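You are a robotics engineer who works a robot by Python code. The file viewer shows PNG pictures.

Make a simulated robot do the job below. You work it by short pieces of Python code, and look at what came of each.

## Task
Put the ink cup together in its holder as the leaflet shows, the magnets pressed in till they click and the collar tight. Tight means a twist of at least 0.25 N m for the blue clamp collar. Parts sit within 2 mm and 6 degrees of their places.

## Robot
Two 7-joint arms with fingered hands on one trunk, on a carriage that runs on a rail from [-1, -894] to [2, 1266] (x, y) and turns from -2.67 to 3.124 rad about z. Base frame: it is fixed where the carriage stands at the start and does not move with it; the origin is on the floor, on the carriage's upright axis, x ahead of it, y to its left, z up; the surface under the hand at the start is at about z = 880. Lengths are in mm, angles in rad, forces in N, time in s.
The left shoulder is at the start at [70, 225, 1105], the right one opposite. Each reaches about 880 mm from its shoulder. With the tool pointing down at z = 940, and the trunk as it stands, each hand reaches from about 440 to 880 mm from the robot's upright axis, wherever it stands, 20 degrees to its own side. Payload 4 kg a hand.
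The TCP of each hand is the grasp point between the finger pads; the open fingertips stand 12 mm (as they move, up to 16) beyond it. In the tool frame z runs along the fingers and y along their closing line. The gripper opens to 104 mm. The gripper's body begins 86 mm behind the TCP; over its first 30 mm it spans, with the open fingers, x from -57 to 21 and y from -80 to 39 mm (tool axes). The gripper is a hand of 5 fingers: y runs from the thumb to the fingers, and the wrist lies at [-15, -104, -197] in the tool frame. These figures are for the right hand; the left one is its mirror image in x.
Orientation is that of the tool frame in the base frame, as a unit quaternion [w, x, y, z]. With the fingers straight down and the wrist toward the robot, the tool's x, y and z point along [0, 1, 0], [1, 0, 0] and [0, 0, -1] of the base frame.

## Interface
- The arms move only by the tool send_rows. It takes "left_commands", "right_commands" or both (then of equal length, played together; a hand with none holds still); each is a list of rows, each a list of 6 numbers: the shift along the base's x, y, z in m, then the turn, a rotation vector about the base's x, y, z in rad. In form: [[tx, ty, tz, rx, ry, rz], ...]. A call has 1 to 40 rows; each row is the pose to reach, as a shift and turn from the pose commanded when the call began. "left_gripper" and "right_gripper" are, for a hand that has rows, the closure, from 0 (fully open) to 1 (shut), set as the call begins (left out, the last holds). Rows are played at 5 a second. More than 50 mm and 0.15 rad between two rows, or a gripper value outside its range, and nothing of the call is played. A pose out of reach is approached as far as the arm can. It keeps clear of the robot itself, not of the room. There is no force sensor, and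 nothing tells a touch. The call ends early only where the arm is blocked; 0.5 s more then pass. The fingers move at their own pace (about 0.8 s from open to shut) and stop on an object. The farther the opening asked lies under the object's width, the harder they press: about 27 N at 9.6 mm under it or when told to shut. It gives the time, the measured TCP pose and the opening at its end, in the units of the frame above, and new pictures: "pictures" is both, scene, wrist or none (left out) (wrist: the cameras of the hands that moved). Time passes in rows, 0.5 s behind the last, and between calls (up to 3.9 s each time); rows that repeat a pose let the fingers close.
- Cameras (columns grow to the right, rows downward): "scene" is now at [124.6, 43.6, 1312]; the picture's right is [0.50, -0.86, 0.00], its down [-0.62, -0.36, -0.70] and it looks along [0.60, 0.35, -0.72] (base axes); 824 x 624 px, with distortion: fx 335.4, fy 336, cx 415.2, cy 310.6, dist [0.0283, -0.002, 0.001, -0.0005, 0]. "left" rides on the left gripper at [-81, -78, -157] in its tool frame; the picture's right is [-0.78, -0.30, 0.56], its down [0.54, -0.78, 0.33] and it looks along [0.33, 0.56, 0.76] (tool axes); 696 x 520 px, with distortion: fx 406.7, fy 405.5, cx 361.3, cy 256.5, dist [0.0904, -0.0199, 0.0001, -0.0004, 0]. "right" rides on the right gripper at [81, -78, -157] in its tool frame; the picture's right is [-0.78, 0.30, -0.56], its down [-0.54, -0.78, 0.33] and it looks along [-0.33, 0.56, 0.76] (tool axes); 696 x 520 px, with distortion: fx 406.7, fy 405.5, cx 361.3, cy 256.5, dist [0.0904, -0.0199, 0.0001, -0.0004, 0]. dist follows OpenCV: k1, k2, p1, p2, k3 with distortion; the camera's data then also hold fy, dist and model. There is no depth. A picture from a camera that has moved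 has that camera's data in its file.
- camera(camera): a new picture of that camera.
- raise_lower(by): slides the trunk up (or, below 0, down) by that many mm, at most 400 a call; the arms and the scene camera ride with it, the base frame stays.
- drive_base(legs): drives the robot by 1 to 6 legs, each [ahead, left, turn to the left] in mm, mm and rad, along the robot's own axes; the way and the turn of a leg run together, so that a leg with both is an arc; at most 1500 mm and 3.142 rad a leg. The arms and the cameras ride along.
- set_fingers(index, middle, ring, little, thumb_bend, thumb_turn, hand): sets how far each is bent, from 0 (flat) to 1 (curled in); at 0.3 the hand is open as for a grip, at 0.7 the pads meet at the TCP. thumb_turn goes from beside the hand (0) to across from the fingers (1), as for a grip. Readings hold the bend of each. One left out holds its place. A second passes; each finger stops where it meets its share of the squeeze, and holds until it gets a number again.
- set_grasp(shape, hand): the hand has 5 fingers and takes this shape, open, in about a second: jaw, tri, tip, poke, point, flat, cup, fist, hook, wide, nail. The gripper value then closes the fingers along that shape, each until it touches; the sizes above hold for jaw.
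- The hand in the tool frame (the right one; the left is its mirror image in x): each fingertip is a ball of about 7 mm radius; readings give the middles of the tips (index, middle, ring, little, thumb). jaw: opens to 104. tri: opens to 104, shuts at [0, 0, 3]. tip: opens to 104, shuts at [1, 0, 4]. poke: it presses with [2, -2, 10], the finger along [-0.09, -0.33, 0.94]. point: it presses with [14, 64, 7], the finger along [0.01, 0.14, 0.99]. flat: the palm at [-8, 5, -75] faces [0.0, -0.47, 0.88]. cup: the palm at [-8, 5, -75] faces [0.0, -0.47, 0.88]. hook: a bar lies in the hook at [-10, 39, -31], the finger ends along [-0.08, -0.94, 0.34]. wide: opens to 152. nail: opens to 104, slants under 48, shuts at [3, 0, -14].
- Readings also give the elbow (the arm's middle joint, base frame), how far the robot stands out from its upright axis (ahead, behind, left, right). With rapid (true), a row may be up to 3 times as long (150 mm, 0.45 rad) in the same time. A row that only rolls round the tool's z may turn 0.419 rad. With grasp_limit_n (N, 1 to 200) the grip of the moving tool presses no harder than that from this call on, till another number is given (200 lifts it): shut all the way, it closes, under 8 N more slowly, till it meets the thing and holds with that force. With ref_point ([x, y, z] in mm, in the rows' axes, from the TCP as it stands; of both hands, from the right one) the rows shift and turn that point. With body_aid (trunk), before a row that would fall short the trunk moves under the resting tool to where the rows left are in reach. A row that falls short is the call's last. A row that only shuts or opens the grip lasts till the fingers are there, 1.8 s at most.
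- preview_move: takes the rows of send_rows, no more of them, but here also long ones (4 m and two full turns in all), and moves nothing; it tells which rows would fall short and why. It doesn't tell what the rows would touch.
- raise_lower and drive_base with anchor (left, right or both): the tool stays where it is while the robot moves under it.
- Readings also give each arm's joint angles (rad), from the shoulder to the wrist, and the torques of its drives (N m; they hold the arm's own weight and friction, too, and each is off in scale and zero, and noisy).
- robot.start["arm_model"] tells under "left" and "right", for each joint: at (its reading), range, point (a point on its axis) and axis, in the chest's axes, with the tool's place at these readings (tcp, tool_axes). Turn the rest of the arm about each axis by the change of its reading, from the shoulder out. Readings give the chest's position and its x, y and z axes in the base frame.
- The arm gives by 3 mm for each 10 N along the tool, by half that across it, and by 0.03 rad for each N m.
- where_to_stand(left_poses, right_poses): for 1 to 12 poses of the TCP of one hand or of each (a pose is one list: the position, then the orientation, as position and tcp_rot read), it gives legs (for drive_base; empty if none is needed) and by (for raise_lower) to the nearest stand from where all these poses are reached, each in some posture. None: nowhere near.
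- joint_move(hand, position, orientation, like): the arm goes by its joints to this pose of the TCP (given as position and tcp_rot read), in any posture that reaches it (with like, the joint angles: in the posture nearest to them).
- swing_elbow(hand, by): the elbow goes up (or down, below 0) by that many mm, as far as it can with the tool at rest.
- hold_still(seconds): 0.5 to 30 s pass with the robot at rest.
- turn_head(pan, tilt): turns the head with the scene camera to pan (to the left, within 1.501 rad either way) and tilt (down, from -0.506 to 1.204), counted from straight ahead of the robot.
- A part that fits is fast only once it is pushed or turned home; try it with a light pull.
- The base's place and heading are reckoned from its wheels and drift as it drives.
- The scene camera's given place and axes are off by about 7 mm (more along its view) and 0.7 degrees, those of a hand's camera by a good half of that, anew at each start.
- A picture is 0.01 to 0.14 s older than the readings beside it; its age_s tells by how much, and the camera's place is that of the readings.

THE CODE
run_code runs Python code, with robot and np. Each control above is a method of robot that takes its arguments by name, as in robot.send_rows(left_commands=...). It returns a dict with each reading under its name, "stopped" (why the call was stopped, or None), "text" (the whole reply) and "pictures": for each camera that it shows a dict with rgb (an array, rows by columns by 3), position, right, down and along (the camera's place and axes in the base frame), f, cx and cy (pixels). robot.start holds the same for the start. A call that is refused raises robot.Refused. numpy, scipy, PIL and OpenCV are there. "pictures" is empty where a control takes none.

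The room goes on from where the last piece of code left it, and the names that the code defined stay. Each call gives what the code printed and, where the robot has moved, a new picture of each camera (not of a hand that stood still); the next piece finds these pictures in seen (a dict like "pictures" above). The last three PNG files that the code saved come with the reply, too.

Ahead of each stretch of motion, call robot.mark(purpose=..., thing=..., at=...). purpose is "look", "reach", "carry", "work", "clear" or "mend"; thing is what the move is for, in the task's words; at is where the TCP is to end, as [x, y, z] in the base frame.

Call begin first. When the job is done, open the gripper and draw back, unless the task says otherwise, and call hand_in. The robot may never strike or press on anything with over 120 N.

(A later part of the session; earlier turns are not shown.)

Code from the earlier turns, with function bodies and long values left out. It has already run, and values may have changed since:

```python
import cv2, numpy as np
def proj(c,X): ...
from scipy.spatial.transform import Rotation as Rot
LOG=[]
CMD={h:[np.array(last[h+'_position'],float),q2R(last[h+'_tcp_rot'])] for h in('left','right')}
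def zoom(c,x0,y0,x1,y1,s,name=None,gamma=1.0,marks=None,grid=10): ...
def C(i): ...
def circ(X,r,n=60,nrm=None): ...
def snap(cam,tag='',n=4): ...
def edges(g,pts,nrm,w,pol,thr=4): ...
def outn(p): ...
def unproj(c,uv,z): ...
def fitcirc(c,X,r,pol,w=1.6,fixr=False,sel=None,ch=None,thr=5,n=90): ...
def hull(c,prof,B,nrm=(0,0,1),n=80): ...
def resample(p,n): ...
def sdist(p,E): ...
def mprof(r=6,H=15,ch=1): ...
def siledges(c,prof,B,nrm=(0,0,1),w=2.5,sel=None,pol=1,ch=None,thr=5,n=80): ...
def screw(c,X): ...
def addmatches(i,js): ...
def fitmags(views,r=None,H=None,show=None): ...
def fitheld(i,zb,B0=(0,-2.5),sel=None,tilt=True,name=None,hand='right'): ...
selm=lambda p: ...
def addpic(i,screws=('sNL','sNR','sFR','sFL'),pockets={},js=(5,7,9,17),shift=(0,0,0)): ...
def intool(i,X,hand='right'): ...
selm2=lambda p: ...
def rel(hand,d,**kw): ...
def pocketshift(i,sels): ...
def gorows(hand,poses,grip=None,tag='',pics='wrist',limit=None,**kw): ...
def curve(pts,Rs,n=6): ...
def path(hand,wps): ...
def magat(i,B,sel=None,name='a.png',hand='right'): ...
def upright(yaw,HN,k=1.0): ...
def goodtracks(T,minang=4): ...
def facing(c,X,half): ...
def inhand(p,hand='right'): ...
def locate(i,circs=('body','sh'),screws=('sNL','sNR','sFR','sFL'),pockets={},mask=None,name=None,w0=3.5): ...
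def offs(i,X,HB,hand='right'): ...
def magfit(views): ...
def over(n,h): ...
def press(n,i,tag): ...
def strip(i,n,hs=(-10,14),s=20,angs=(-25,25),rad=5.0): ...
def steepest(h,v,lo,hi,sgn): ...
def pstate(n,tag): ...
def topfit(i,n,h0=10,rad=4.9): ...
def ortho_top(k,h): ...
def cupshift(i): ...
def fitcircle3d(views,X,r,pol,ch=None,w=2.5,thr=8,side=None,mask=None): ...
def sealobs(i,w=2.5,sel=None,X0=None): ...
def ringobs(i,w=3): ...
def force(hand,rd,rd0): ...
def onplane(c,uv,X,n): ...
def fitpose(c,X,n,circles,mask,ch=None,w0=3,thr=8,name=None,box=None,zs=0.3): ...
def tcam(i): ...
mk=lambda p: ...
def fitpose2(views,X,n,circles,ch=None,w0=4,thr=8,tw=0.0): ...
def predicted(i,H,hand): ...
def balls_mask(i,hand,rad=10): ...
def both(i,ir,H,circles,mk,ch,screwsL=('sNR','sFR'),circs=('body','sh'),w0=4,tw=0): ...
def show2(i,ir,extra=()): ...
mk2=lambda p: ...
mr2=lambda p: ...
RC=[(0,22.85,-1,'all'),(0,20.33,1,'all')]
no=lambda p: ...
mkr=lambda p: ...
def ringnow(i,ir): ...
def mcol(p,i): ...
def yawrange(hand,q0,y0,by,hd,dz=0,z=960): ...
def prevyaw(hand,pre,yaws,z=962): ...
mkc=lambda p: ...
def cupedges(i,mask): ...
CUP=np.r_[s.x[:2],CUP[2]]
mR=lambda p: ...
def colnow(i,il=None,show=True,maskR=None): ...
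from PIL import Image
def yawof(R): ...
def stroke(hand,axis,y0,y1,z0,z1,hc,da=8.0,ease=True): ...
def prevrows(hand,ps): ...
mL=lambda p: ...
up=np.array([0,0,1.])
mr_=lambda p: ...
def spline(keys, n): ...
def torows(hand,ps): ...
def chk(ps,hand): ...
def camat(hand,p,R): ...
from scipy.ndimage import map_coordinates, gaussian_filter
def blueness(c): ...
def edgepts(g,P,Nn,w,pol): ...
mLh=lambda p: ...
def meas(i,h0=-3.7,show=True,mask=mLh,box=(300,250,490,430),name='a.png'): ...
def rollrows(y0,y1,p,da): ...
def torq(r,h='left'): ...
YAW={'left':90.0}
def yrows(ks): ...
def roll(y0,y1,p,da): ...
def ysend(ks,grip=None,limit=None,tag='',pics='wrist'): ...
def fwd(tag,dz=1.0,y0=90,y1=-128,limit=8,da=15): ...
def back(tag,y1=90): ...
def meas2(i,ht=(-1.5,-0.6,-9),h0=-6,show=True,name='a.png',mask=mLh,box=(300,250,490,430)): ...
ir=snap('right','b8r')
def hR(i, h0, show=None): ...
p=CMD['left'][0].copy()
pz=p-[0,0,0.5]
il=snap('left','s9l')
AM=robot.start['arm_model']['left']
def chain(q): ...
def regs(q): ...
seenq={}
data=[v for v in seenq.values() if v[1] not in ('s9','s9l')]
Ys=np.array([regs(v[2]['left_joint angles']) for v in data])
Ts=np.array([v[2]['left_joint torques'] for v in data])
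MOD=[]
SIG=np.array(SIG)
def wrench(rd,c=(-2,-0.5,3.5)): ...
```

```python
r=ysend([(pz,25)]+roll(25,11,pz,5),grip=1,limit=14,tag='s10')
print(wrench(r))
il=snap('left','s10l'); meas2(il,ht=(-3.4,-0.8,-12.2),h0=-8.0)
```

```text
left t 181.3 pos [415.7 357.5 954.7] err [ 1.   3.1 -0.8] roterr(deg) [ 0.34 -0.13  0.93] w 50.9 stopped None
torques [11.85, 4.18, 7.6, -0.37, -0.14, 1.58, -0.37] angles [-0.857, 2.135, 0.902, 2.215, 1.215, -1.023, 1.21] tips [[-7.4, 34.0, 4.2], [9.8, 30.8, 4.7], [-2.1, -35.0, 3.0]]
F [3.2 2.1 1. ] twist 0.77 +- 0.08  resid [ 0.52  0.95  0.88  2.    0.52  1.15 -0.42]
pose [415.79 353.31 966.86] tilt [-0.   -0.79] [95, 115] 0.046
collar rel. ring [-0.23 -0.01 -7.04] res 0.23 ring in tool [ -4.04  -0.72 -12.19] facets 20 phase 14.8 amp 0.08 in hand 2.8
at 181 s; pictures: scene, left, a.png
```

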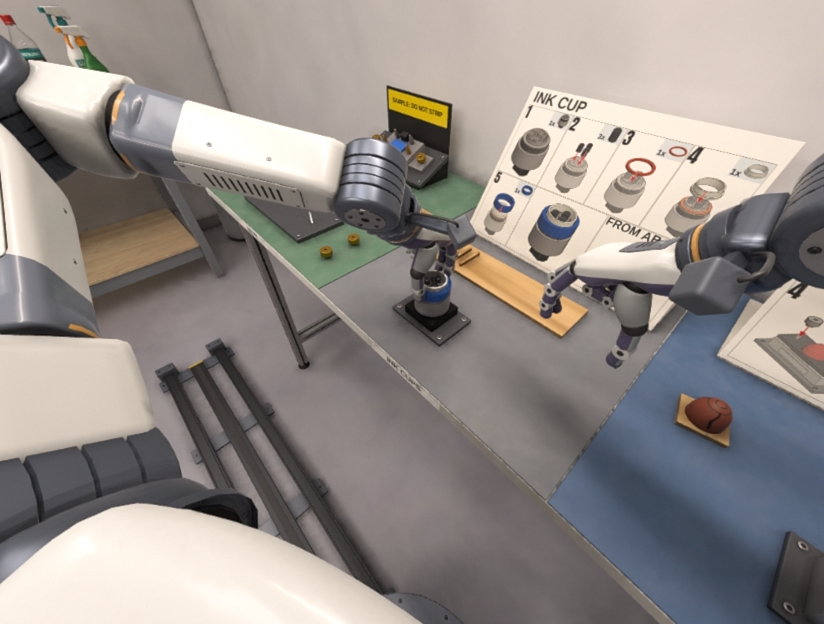

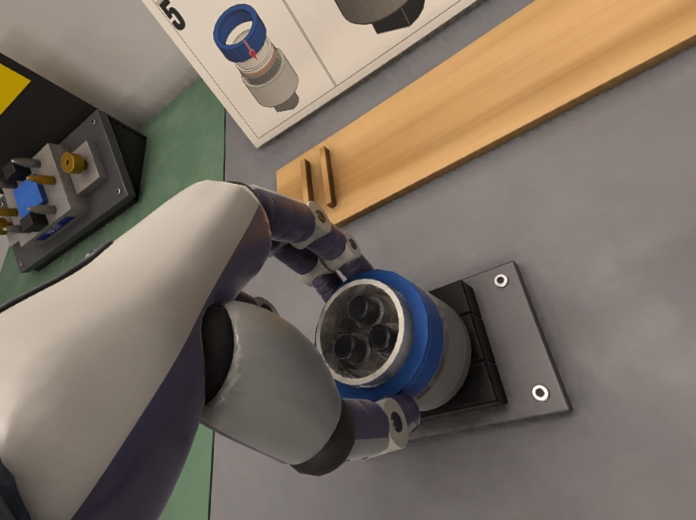

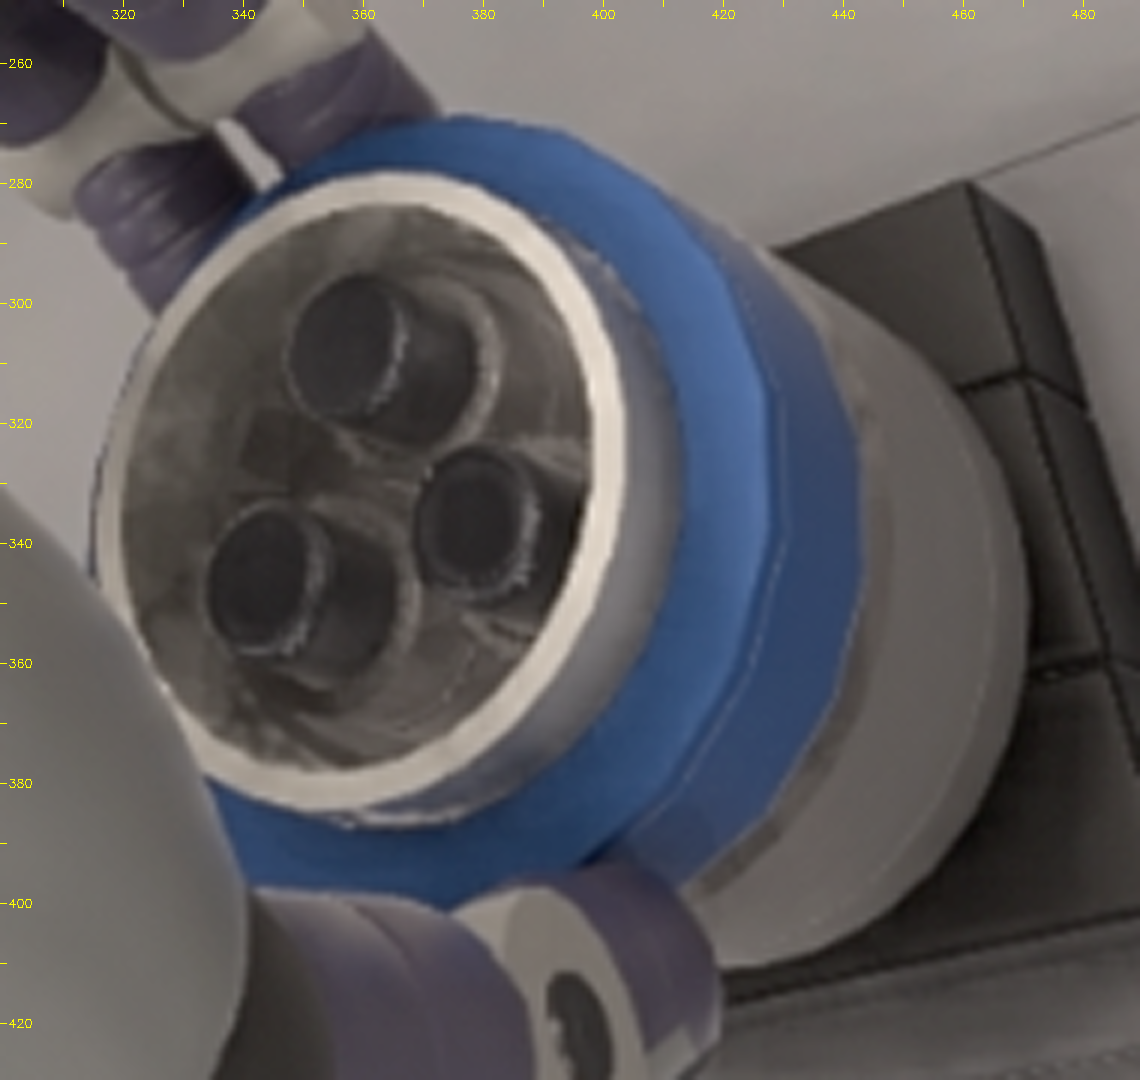

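```python
p=CMD['left'][0].copy(); y=YAW['left']
ps=spline([(0,*p,y),(1,*p,y),(3,p[0],p[1],980,y),(5,p[0],p[1]+8,1012,y),(8,412,425,1040,y-5),(11,410,490,1045,y-10)],11)
print(chk(ps,'left'))
t=prevrows('left',ps); print(t[:100])
if 'fall short' not in t:
    robot.mark(purpose='clear',thing='blue clamp collar',at=[410.,490.,1045.])
    gorows('left',ps,grip=0.15,tag='z1',pics='both')
    il=snap('left','z1l'); ir=snap('right','z1r'); isn=snap('scene','z1s')
    zoom(C(ir),255,5,395,160,7,'b.png',0.7)
    u=proj(C(il),np.array([CUP]))[0]; print(u)
    x0=int(np.clip(u[0]-80,0,696-170)); y0=int(np.clip(u[1]-70,0,520-160))
    zoom(C(il),x0,y0,x0+170,y0+160,7,'a.png',0.7)
    zoom(C(isn),380,250,490,355,9,'s.png',0.8)
```

```text
(np.float64(26.086775697538666), np.float64(0.03555300328136597))
every row is in reach
left fingertips at the last pose, as now bent (base frame): [[444.0, 483.0, 10
left t 184.9 pos [ 409.7  489.4 1045.2] err [-0.3 -0.6  0.2] roterr(deg) [-0.08 -0.08 -0.03] w 88.0 stopped None
[669.93 239.85]
at 185 s; pictures: scene, left, b.png, a.png, s.png
```

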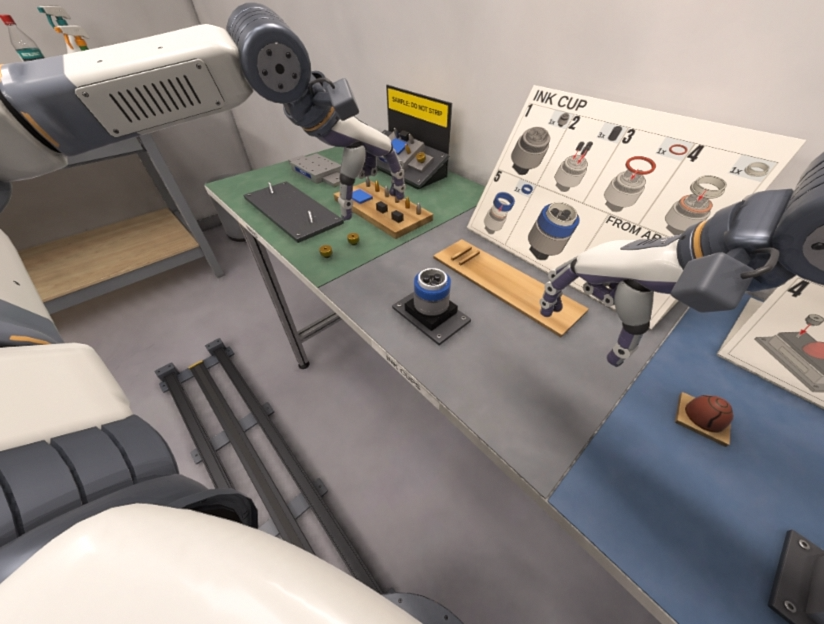

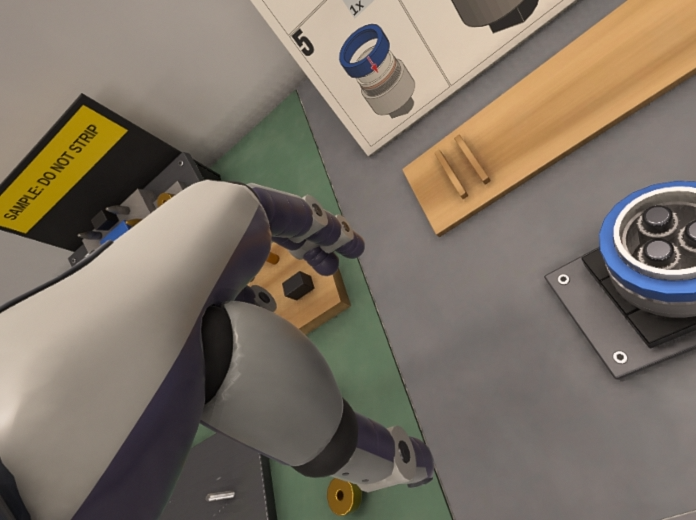

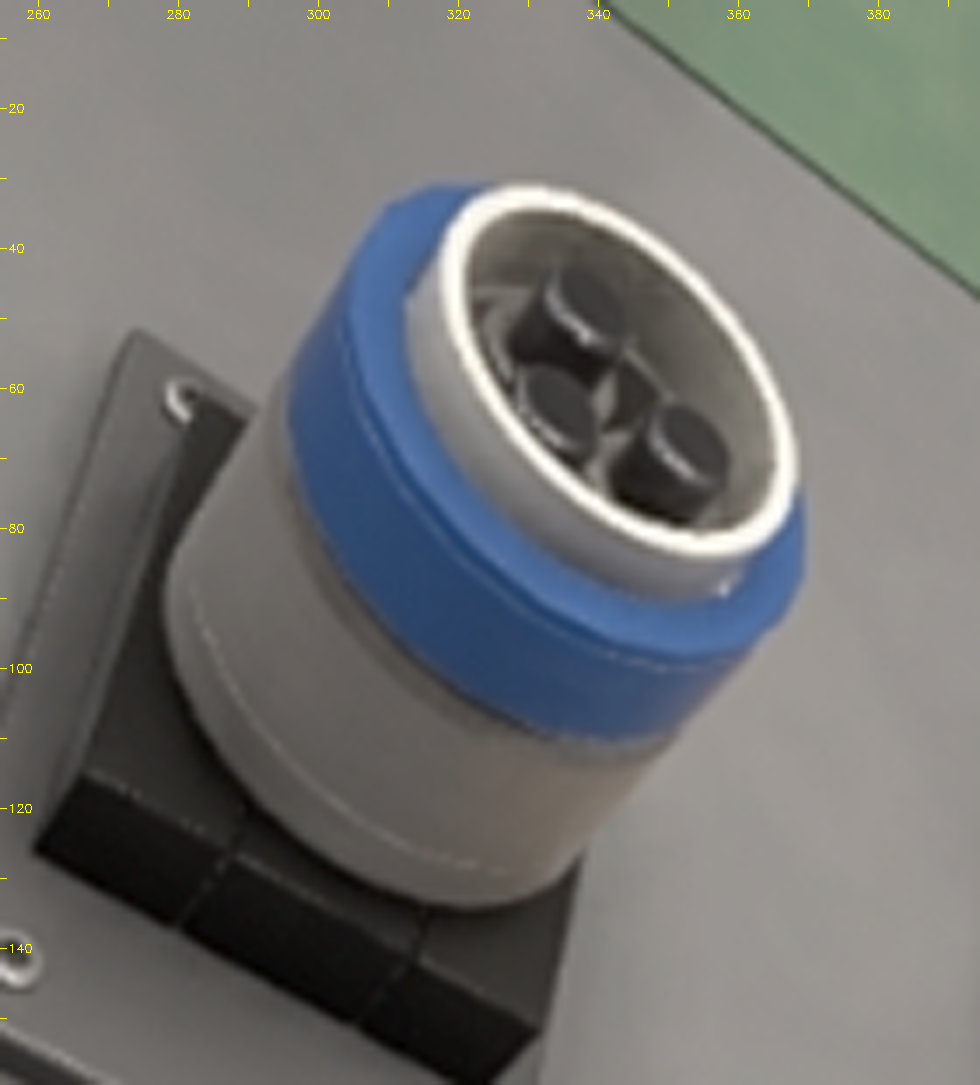

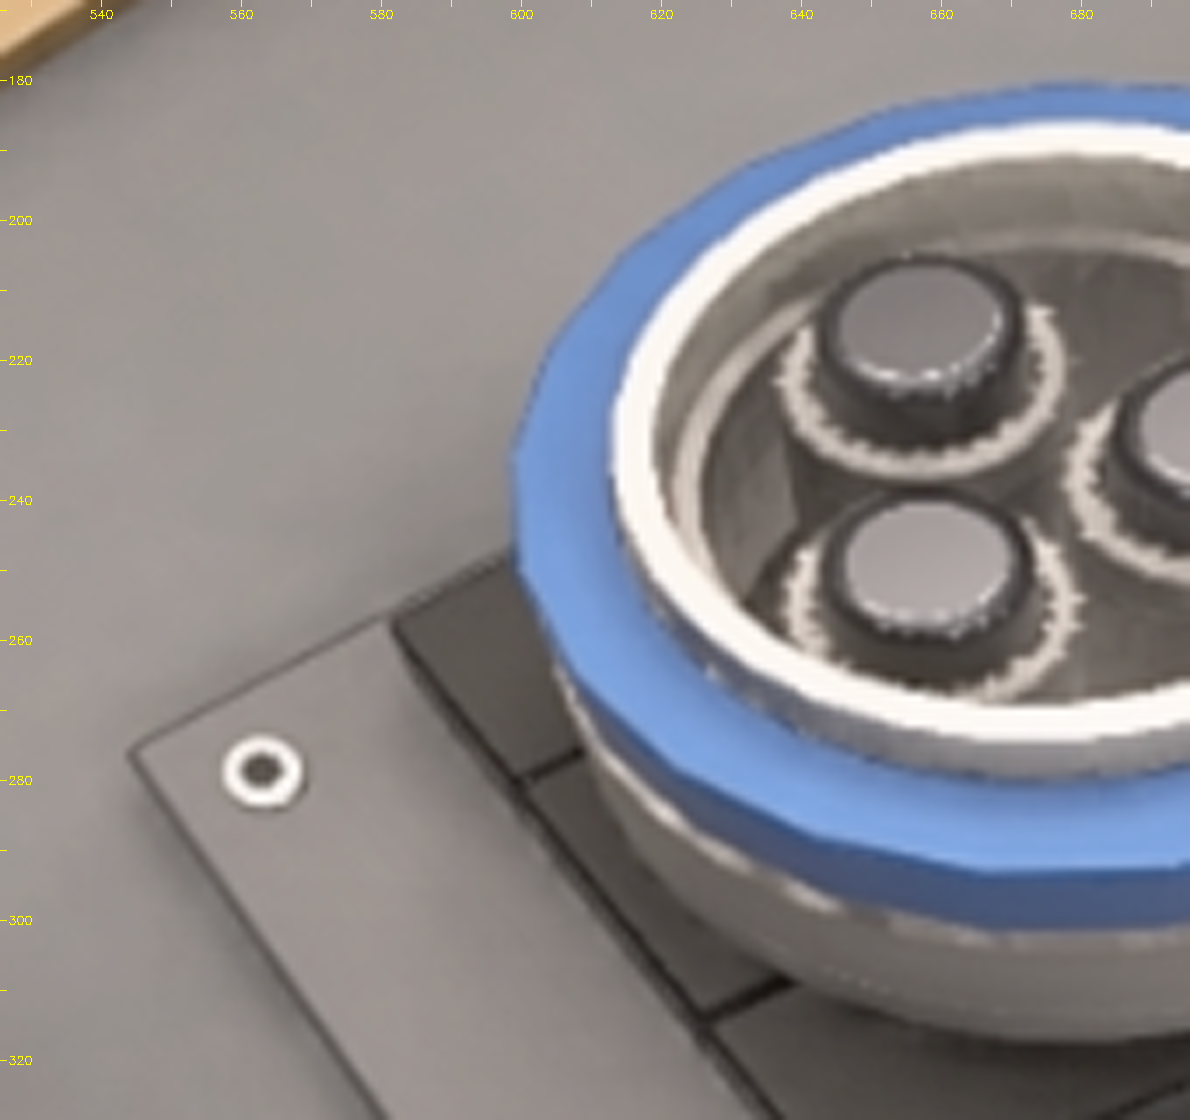

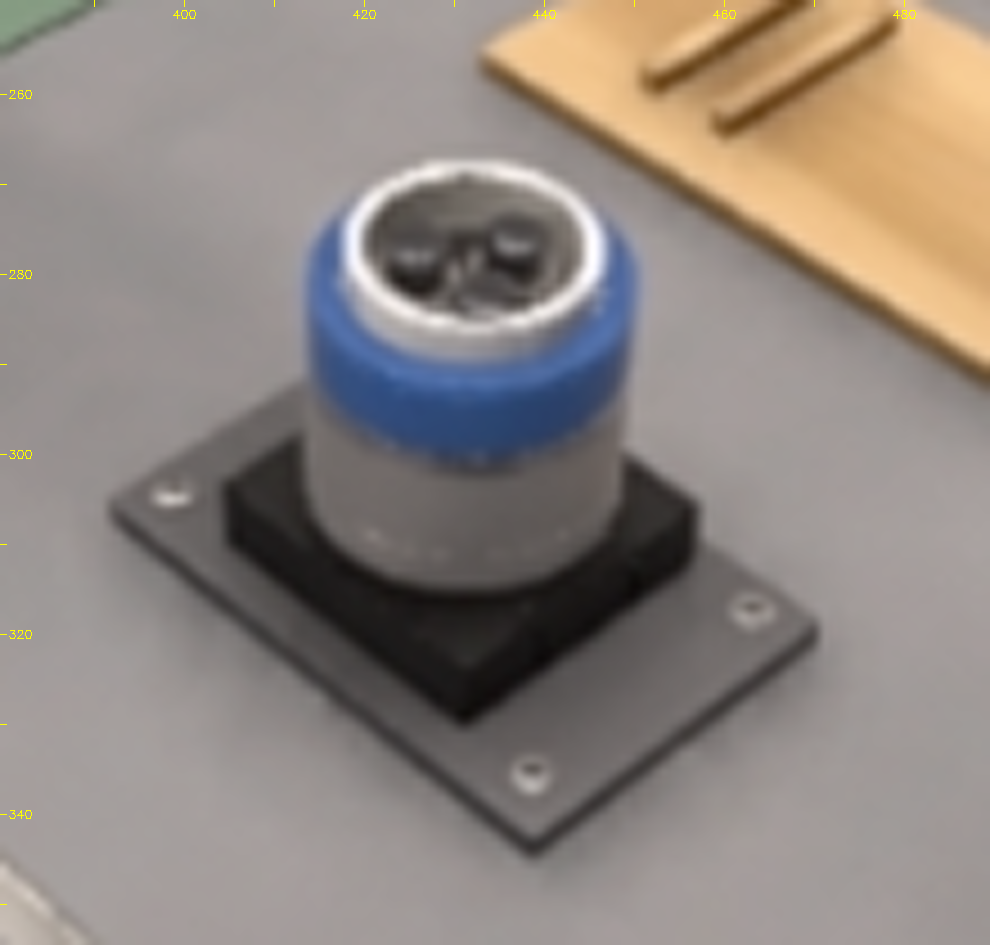

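```python
print('collar bottom',round(hR(ir,-13),2))
cl=locate(il,circs=('bot',),screws=('sNL','sNR','sFR','sFL'),mask=lambda p:(p[:,1]<303)|(p[:,0]>692)); cl=C(il)
cr=locate(ir,circs=('bot',),screws=('sNL','sNR','sFR','sFL'),mask=lambda p:(p[:,1]<95)); cr=C(ir)
X,n=fitpose2([(cl,lambda p:p[:,0]>692),(cr,no)],CUP+[0,0,11],up,RC)
g=gaussian_filter(blueness(cl),0.5)
T=X-n*8.1; Q=circ(T,29.75,360,n); P=proj(cl,Q); t=np.roll(P,-1,0)-np.roll(P,1,0); Nn=np.c_[t[:,1],-t[:,0]]; Nn/=np.linalg.norm(Nn,axis=1)[:,None]; Nn*=np.sign(((P-P.mean(0))*Nn).sum(1))[:,None]
ok=(P[:,0]<690)&(P[:,1]<258); e,st=edgepts(g,P[ok],Nn[ok],3,-1); an=np.arctan2((Q-T)[ok,1],(Q-T)[ok,0]); o=np.argsort(np.mod(an-np.angle(np.exp(1j*an).mean())+np.pi,2*np.pi)); e=e[o]; an=an[o]
a=np.mean((e-gaussian_filter(e,9))*np.exp(20j*an)); print('facet phase',np.degrees(np.angle(a))/20%18,abs(a),'edge offset px',np.median(e))
Image.fromarray(np.hstack([C(0)['rgb'] if LOG[0]['cam']=='scene' else C(101)['rgb'],C(isn)['rgb']]).astype(np.uint8)).save('a.png')
```

```text
collar bottom -13.31
loc 155 [-0.4   1.12 -0.08] [ 0.06  0.01 -0.04] screws 1 edges [18] res 0.12
loc 156 [-0.45  0.77 -0.89] [-0.04 -0.02  0.06] screws 2 edges [43] res 0.2
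rel. to cup [ 0.12  0.03 10.71] tilt [-0.28  0.18] [72, 73, 120, 120] 0.116
facet phase 15.961833027589577 0.1432291757013571 edge offset px 0.6593715415092192
at 185 s; pictures: a.png
```

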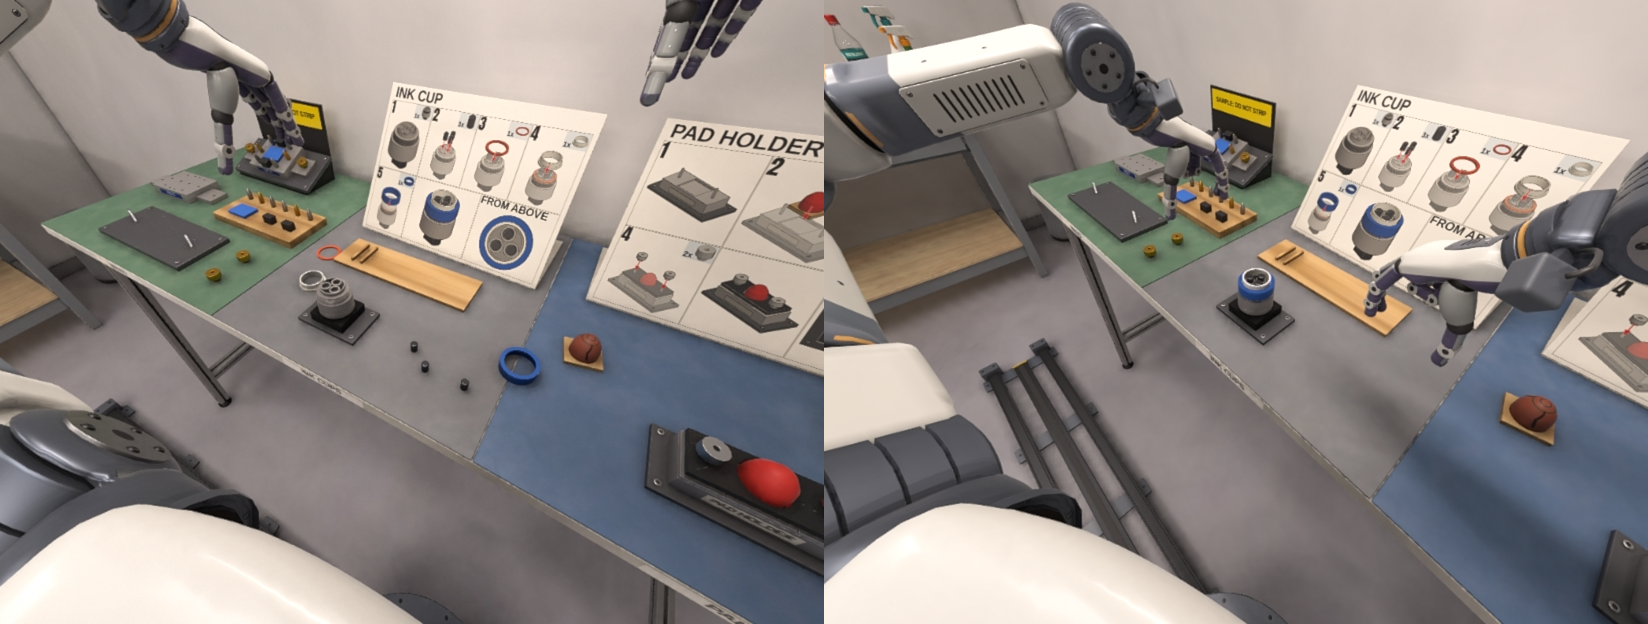

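Request:
hand_in()

```text
Handed in.
```

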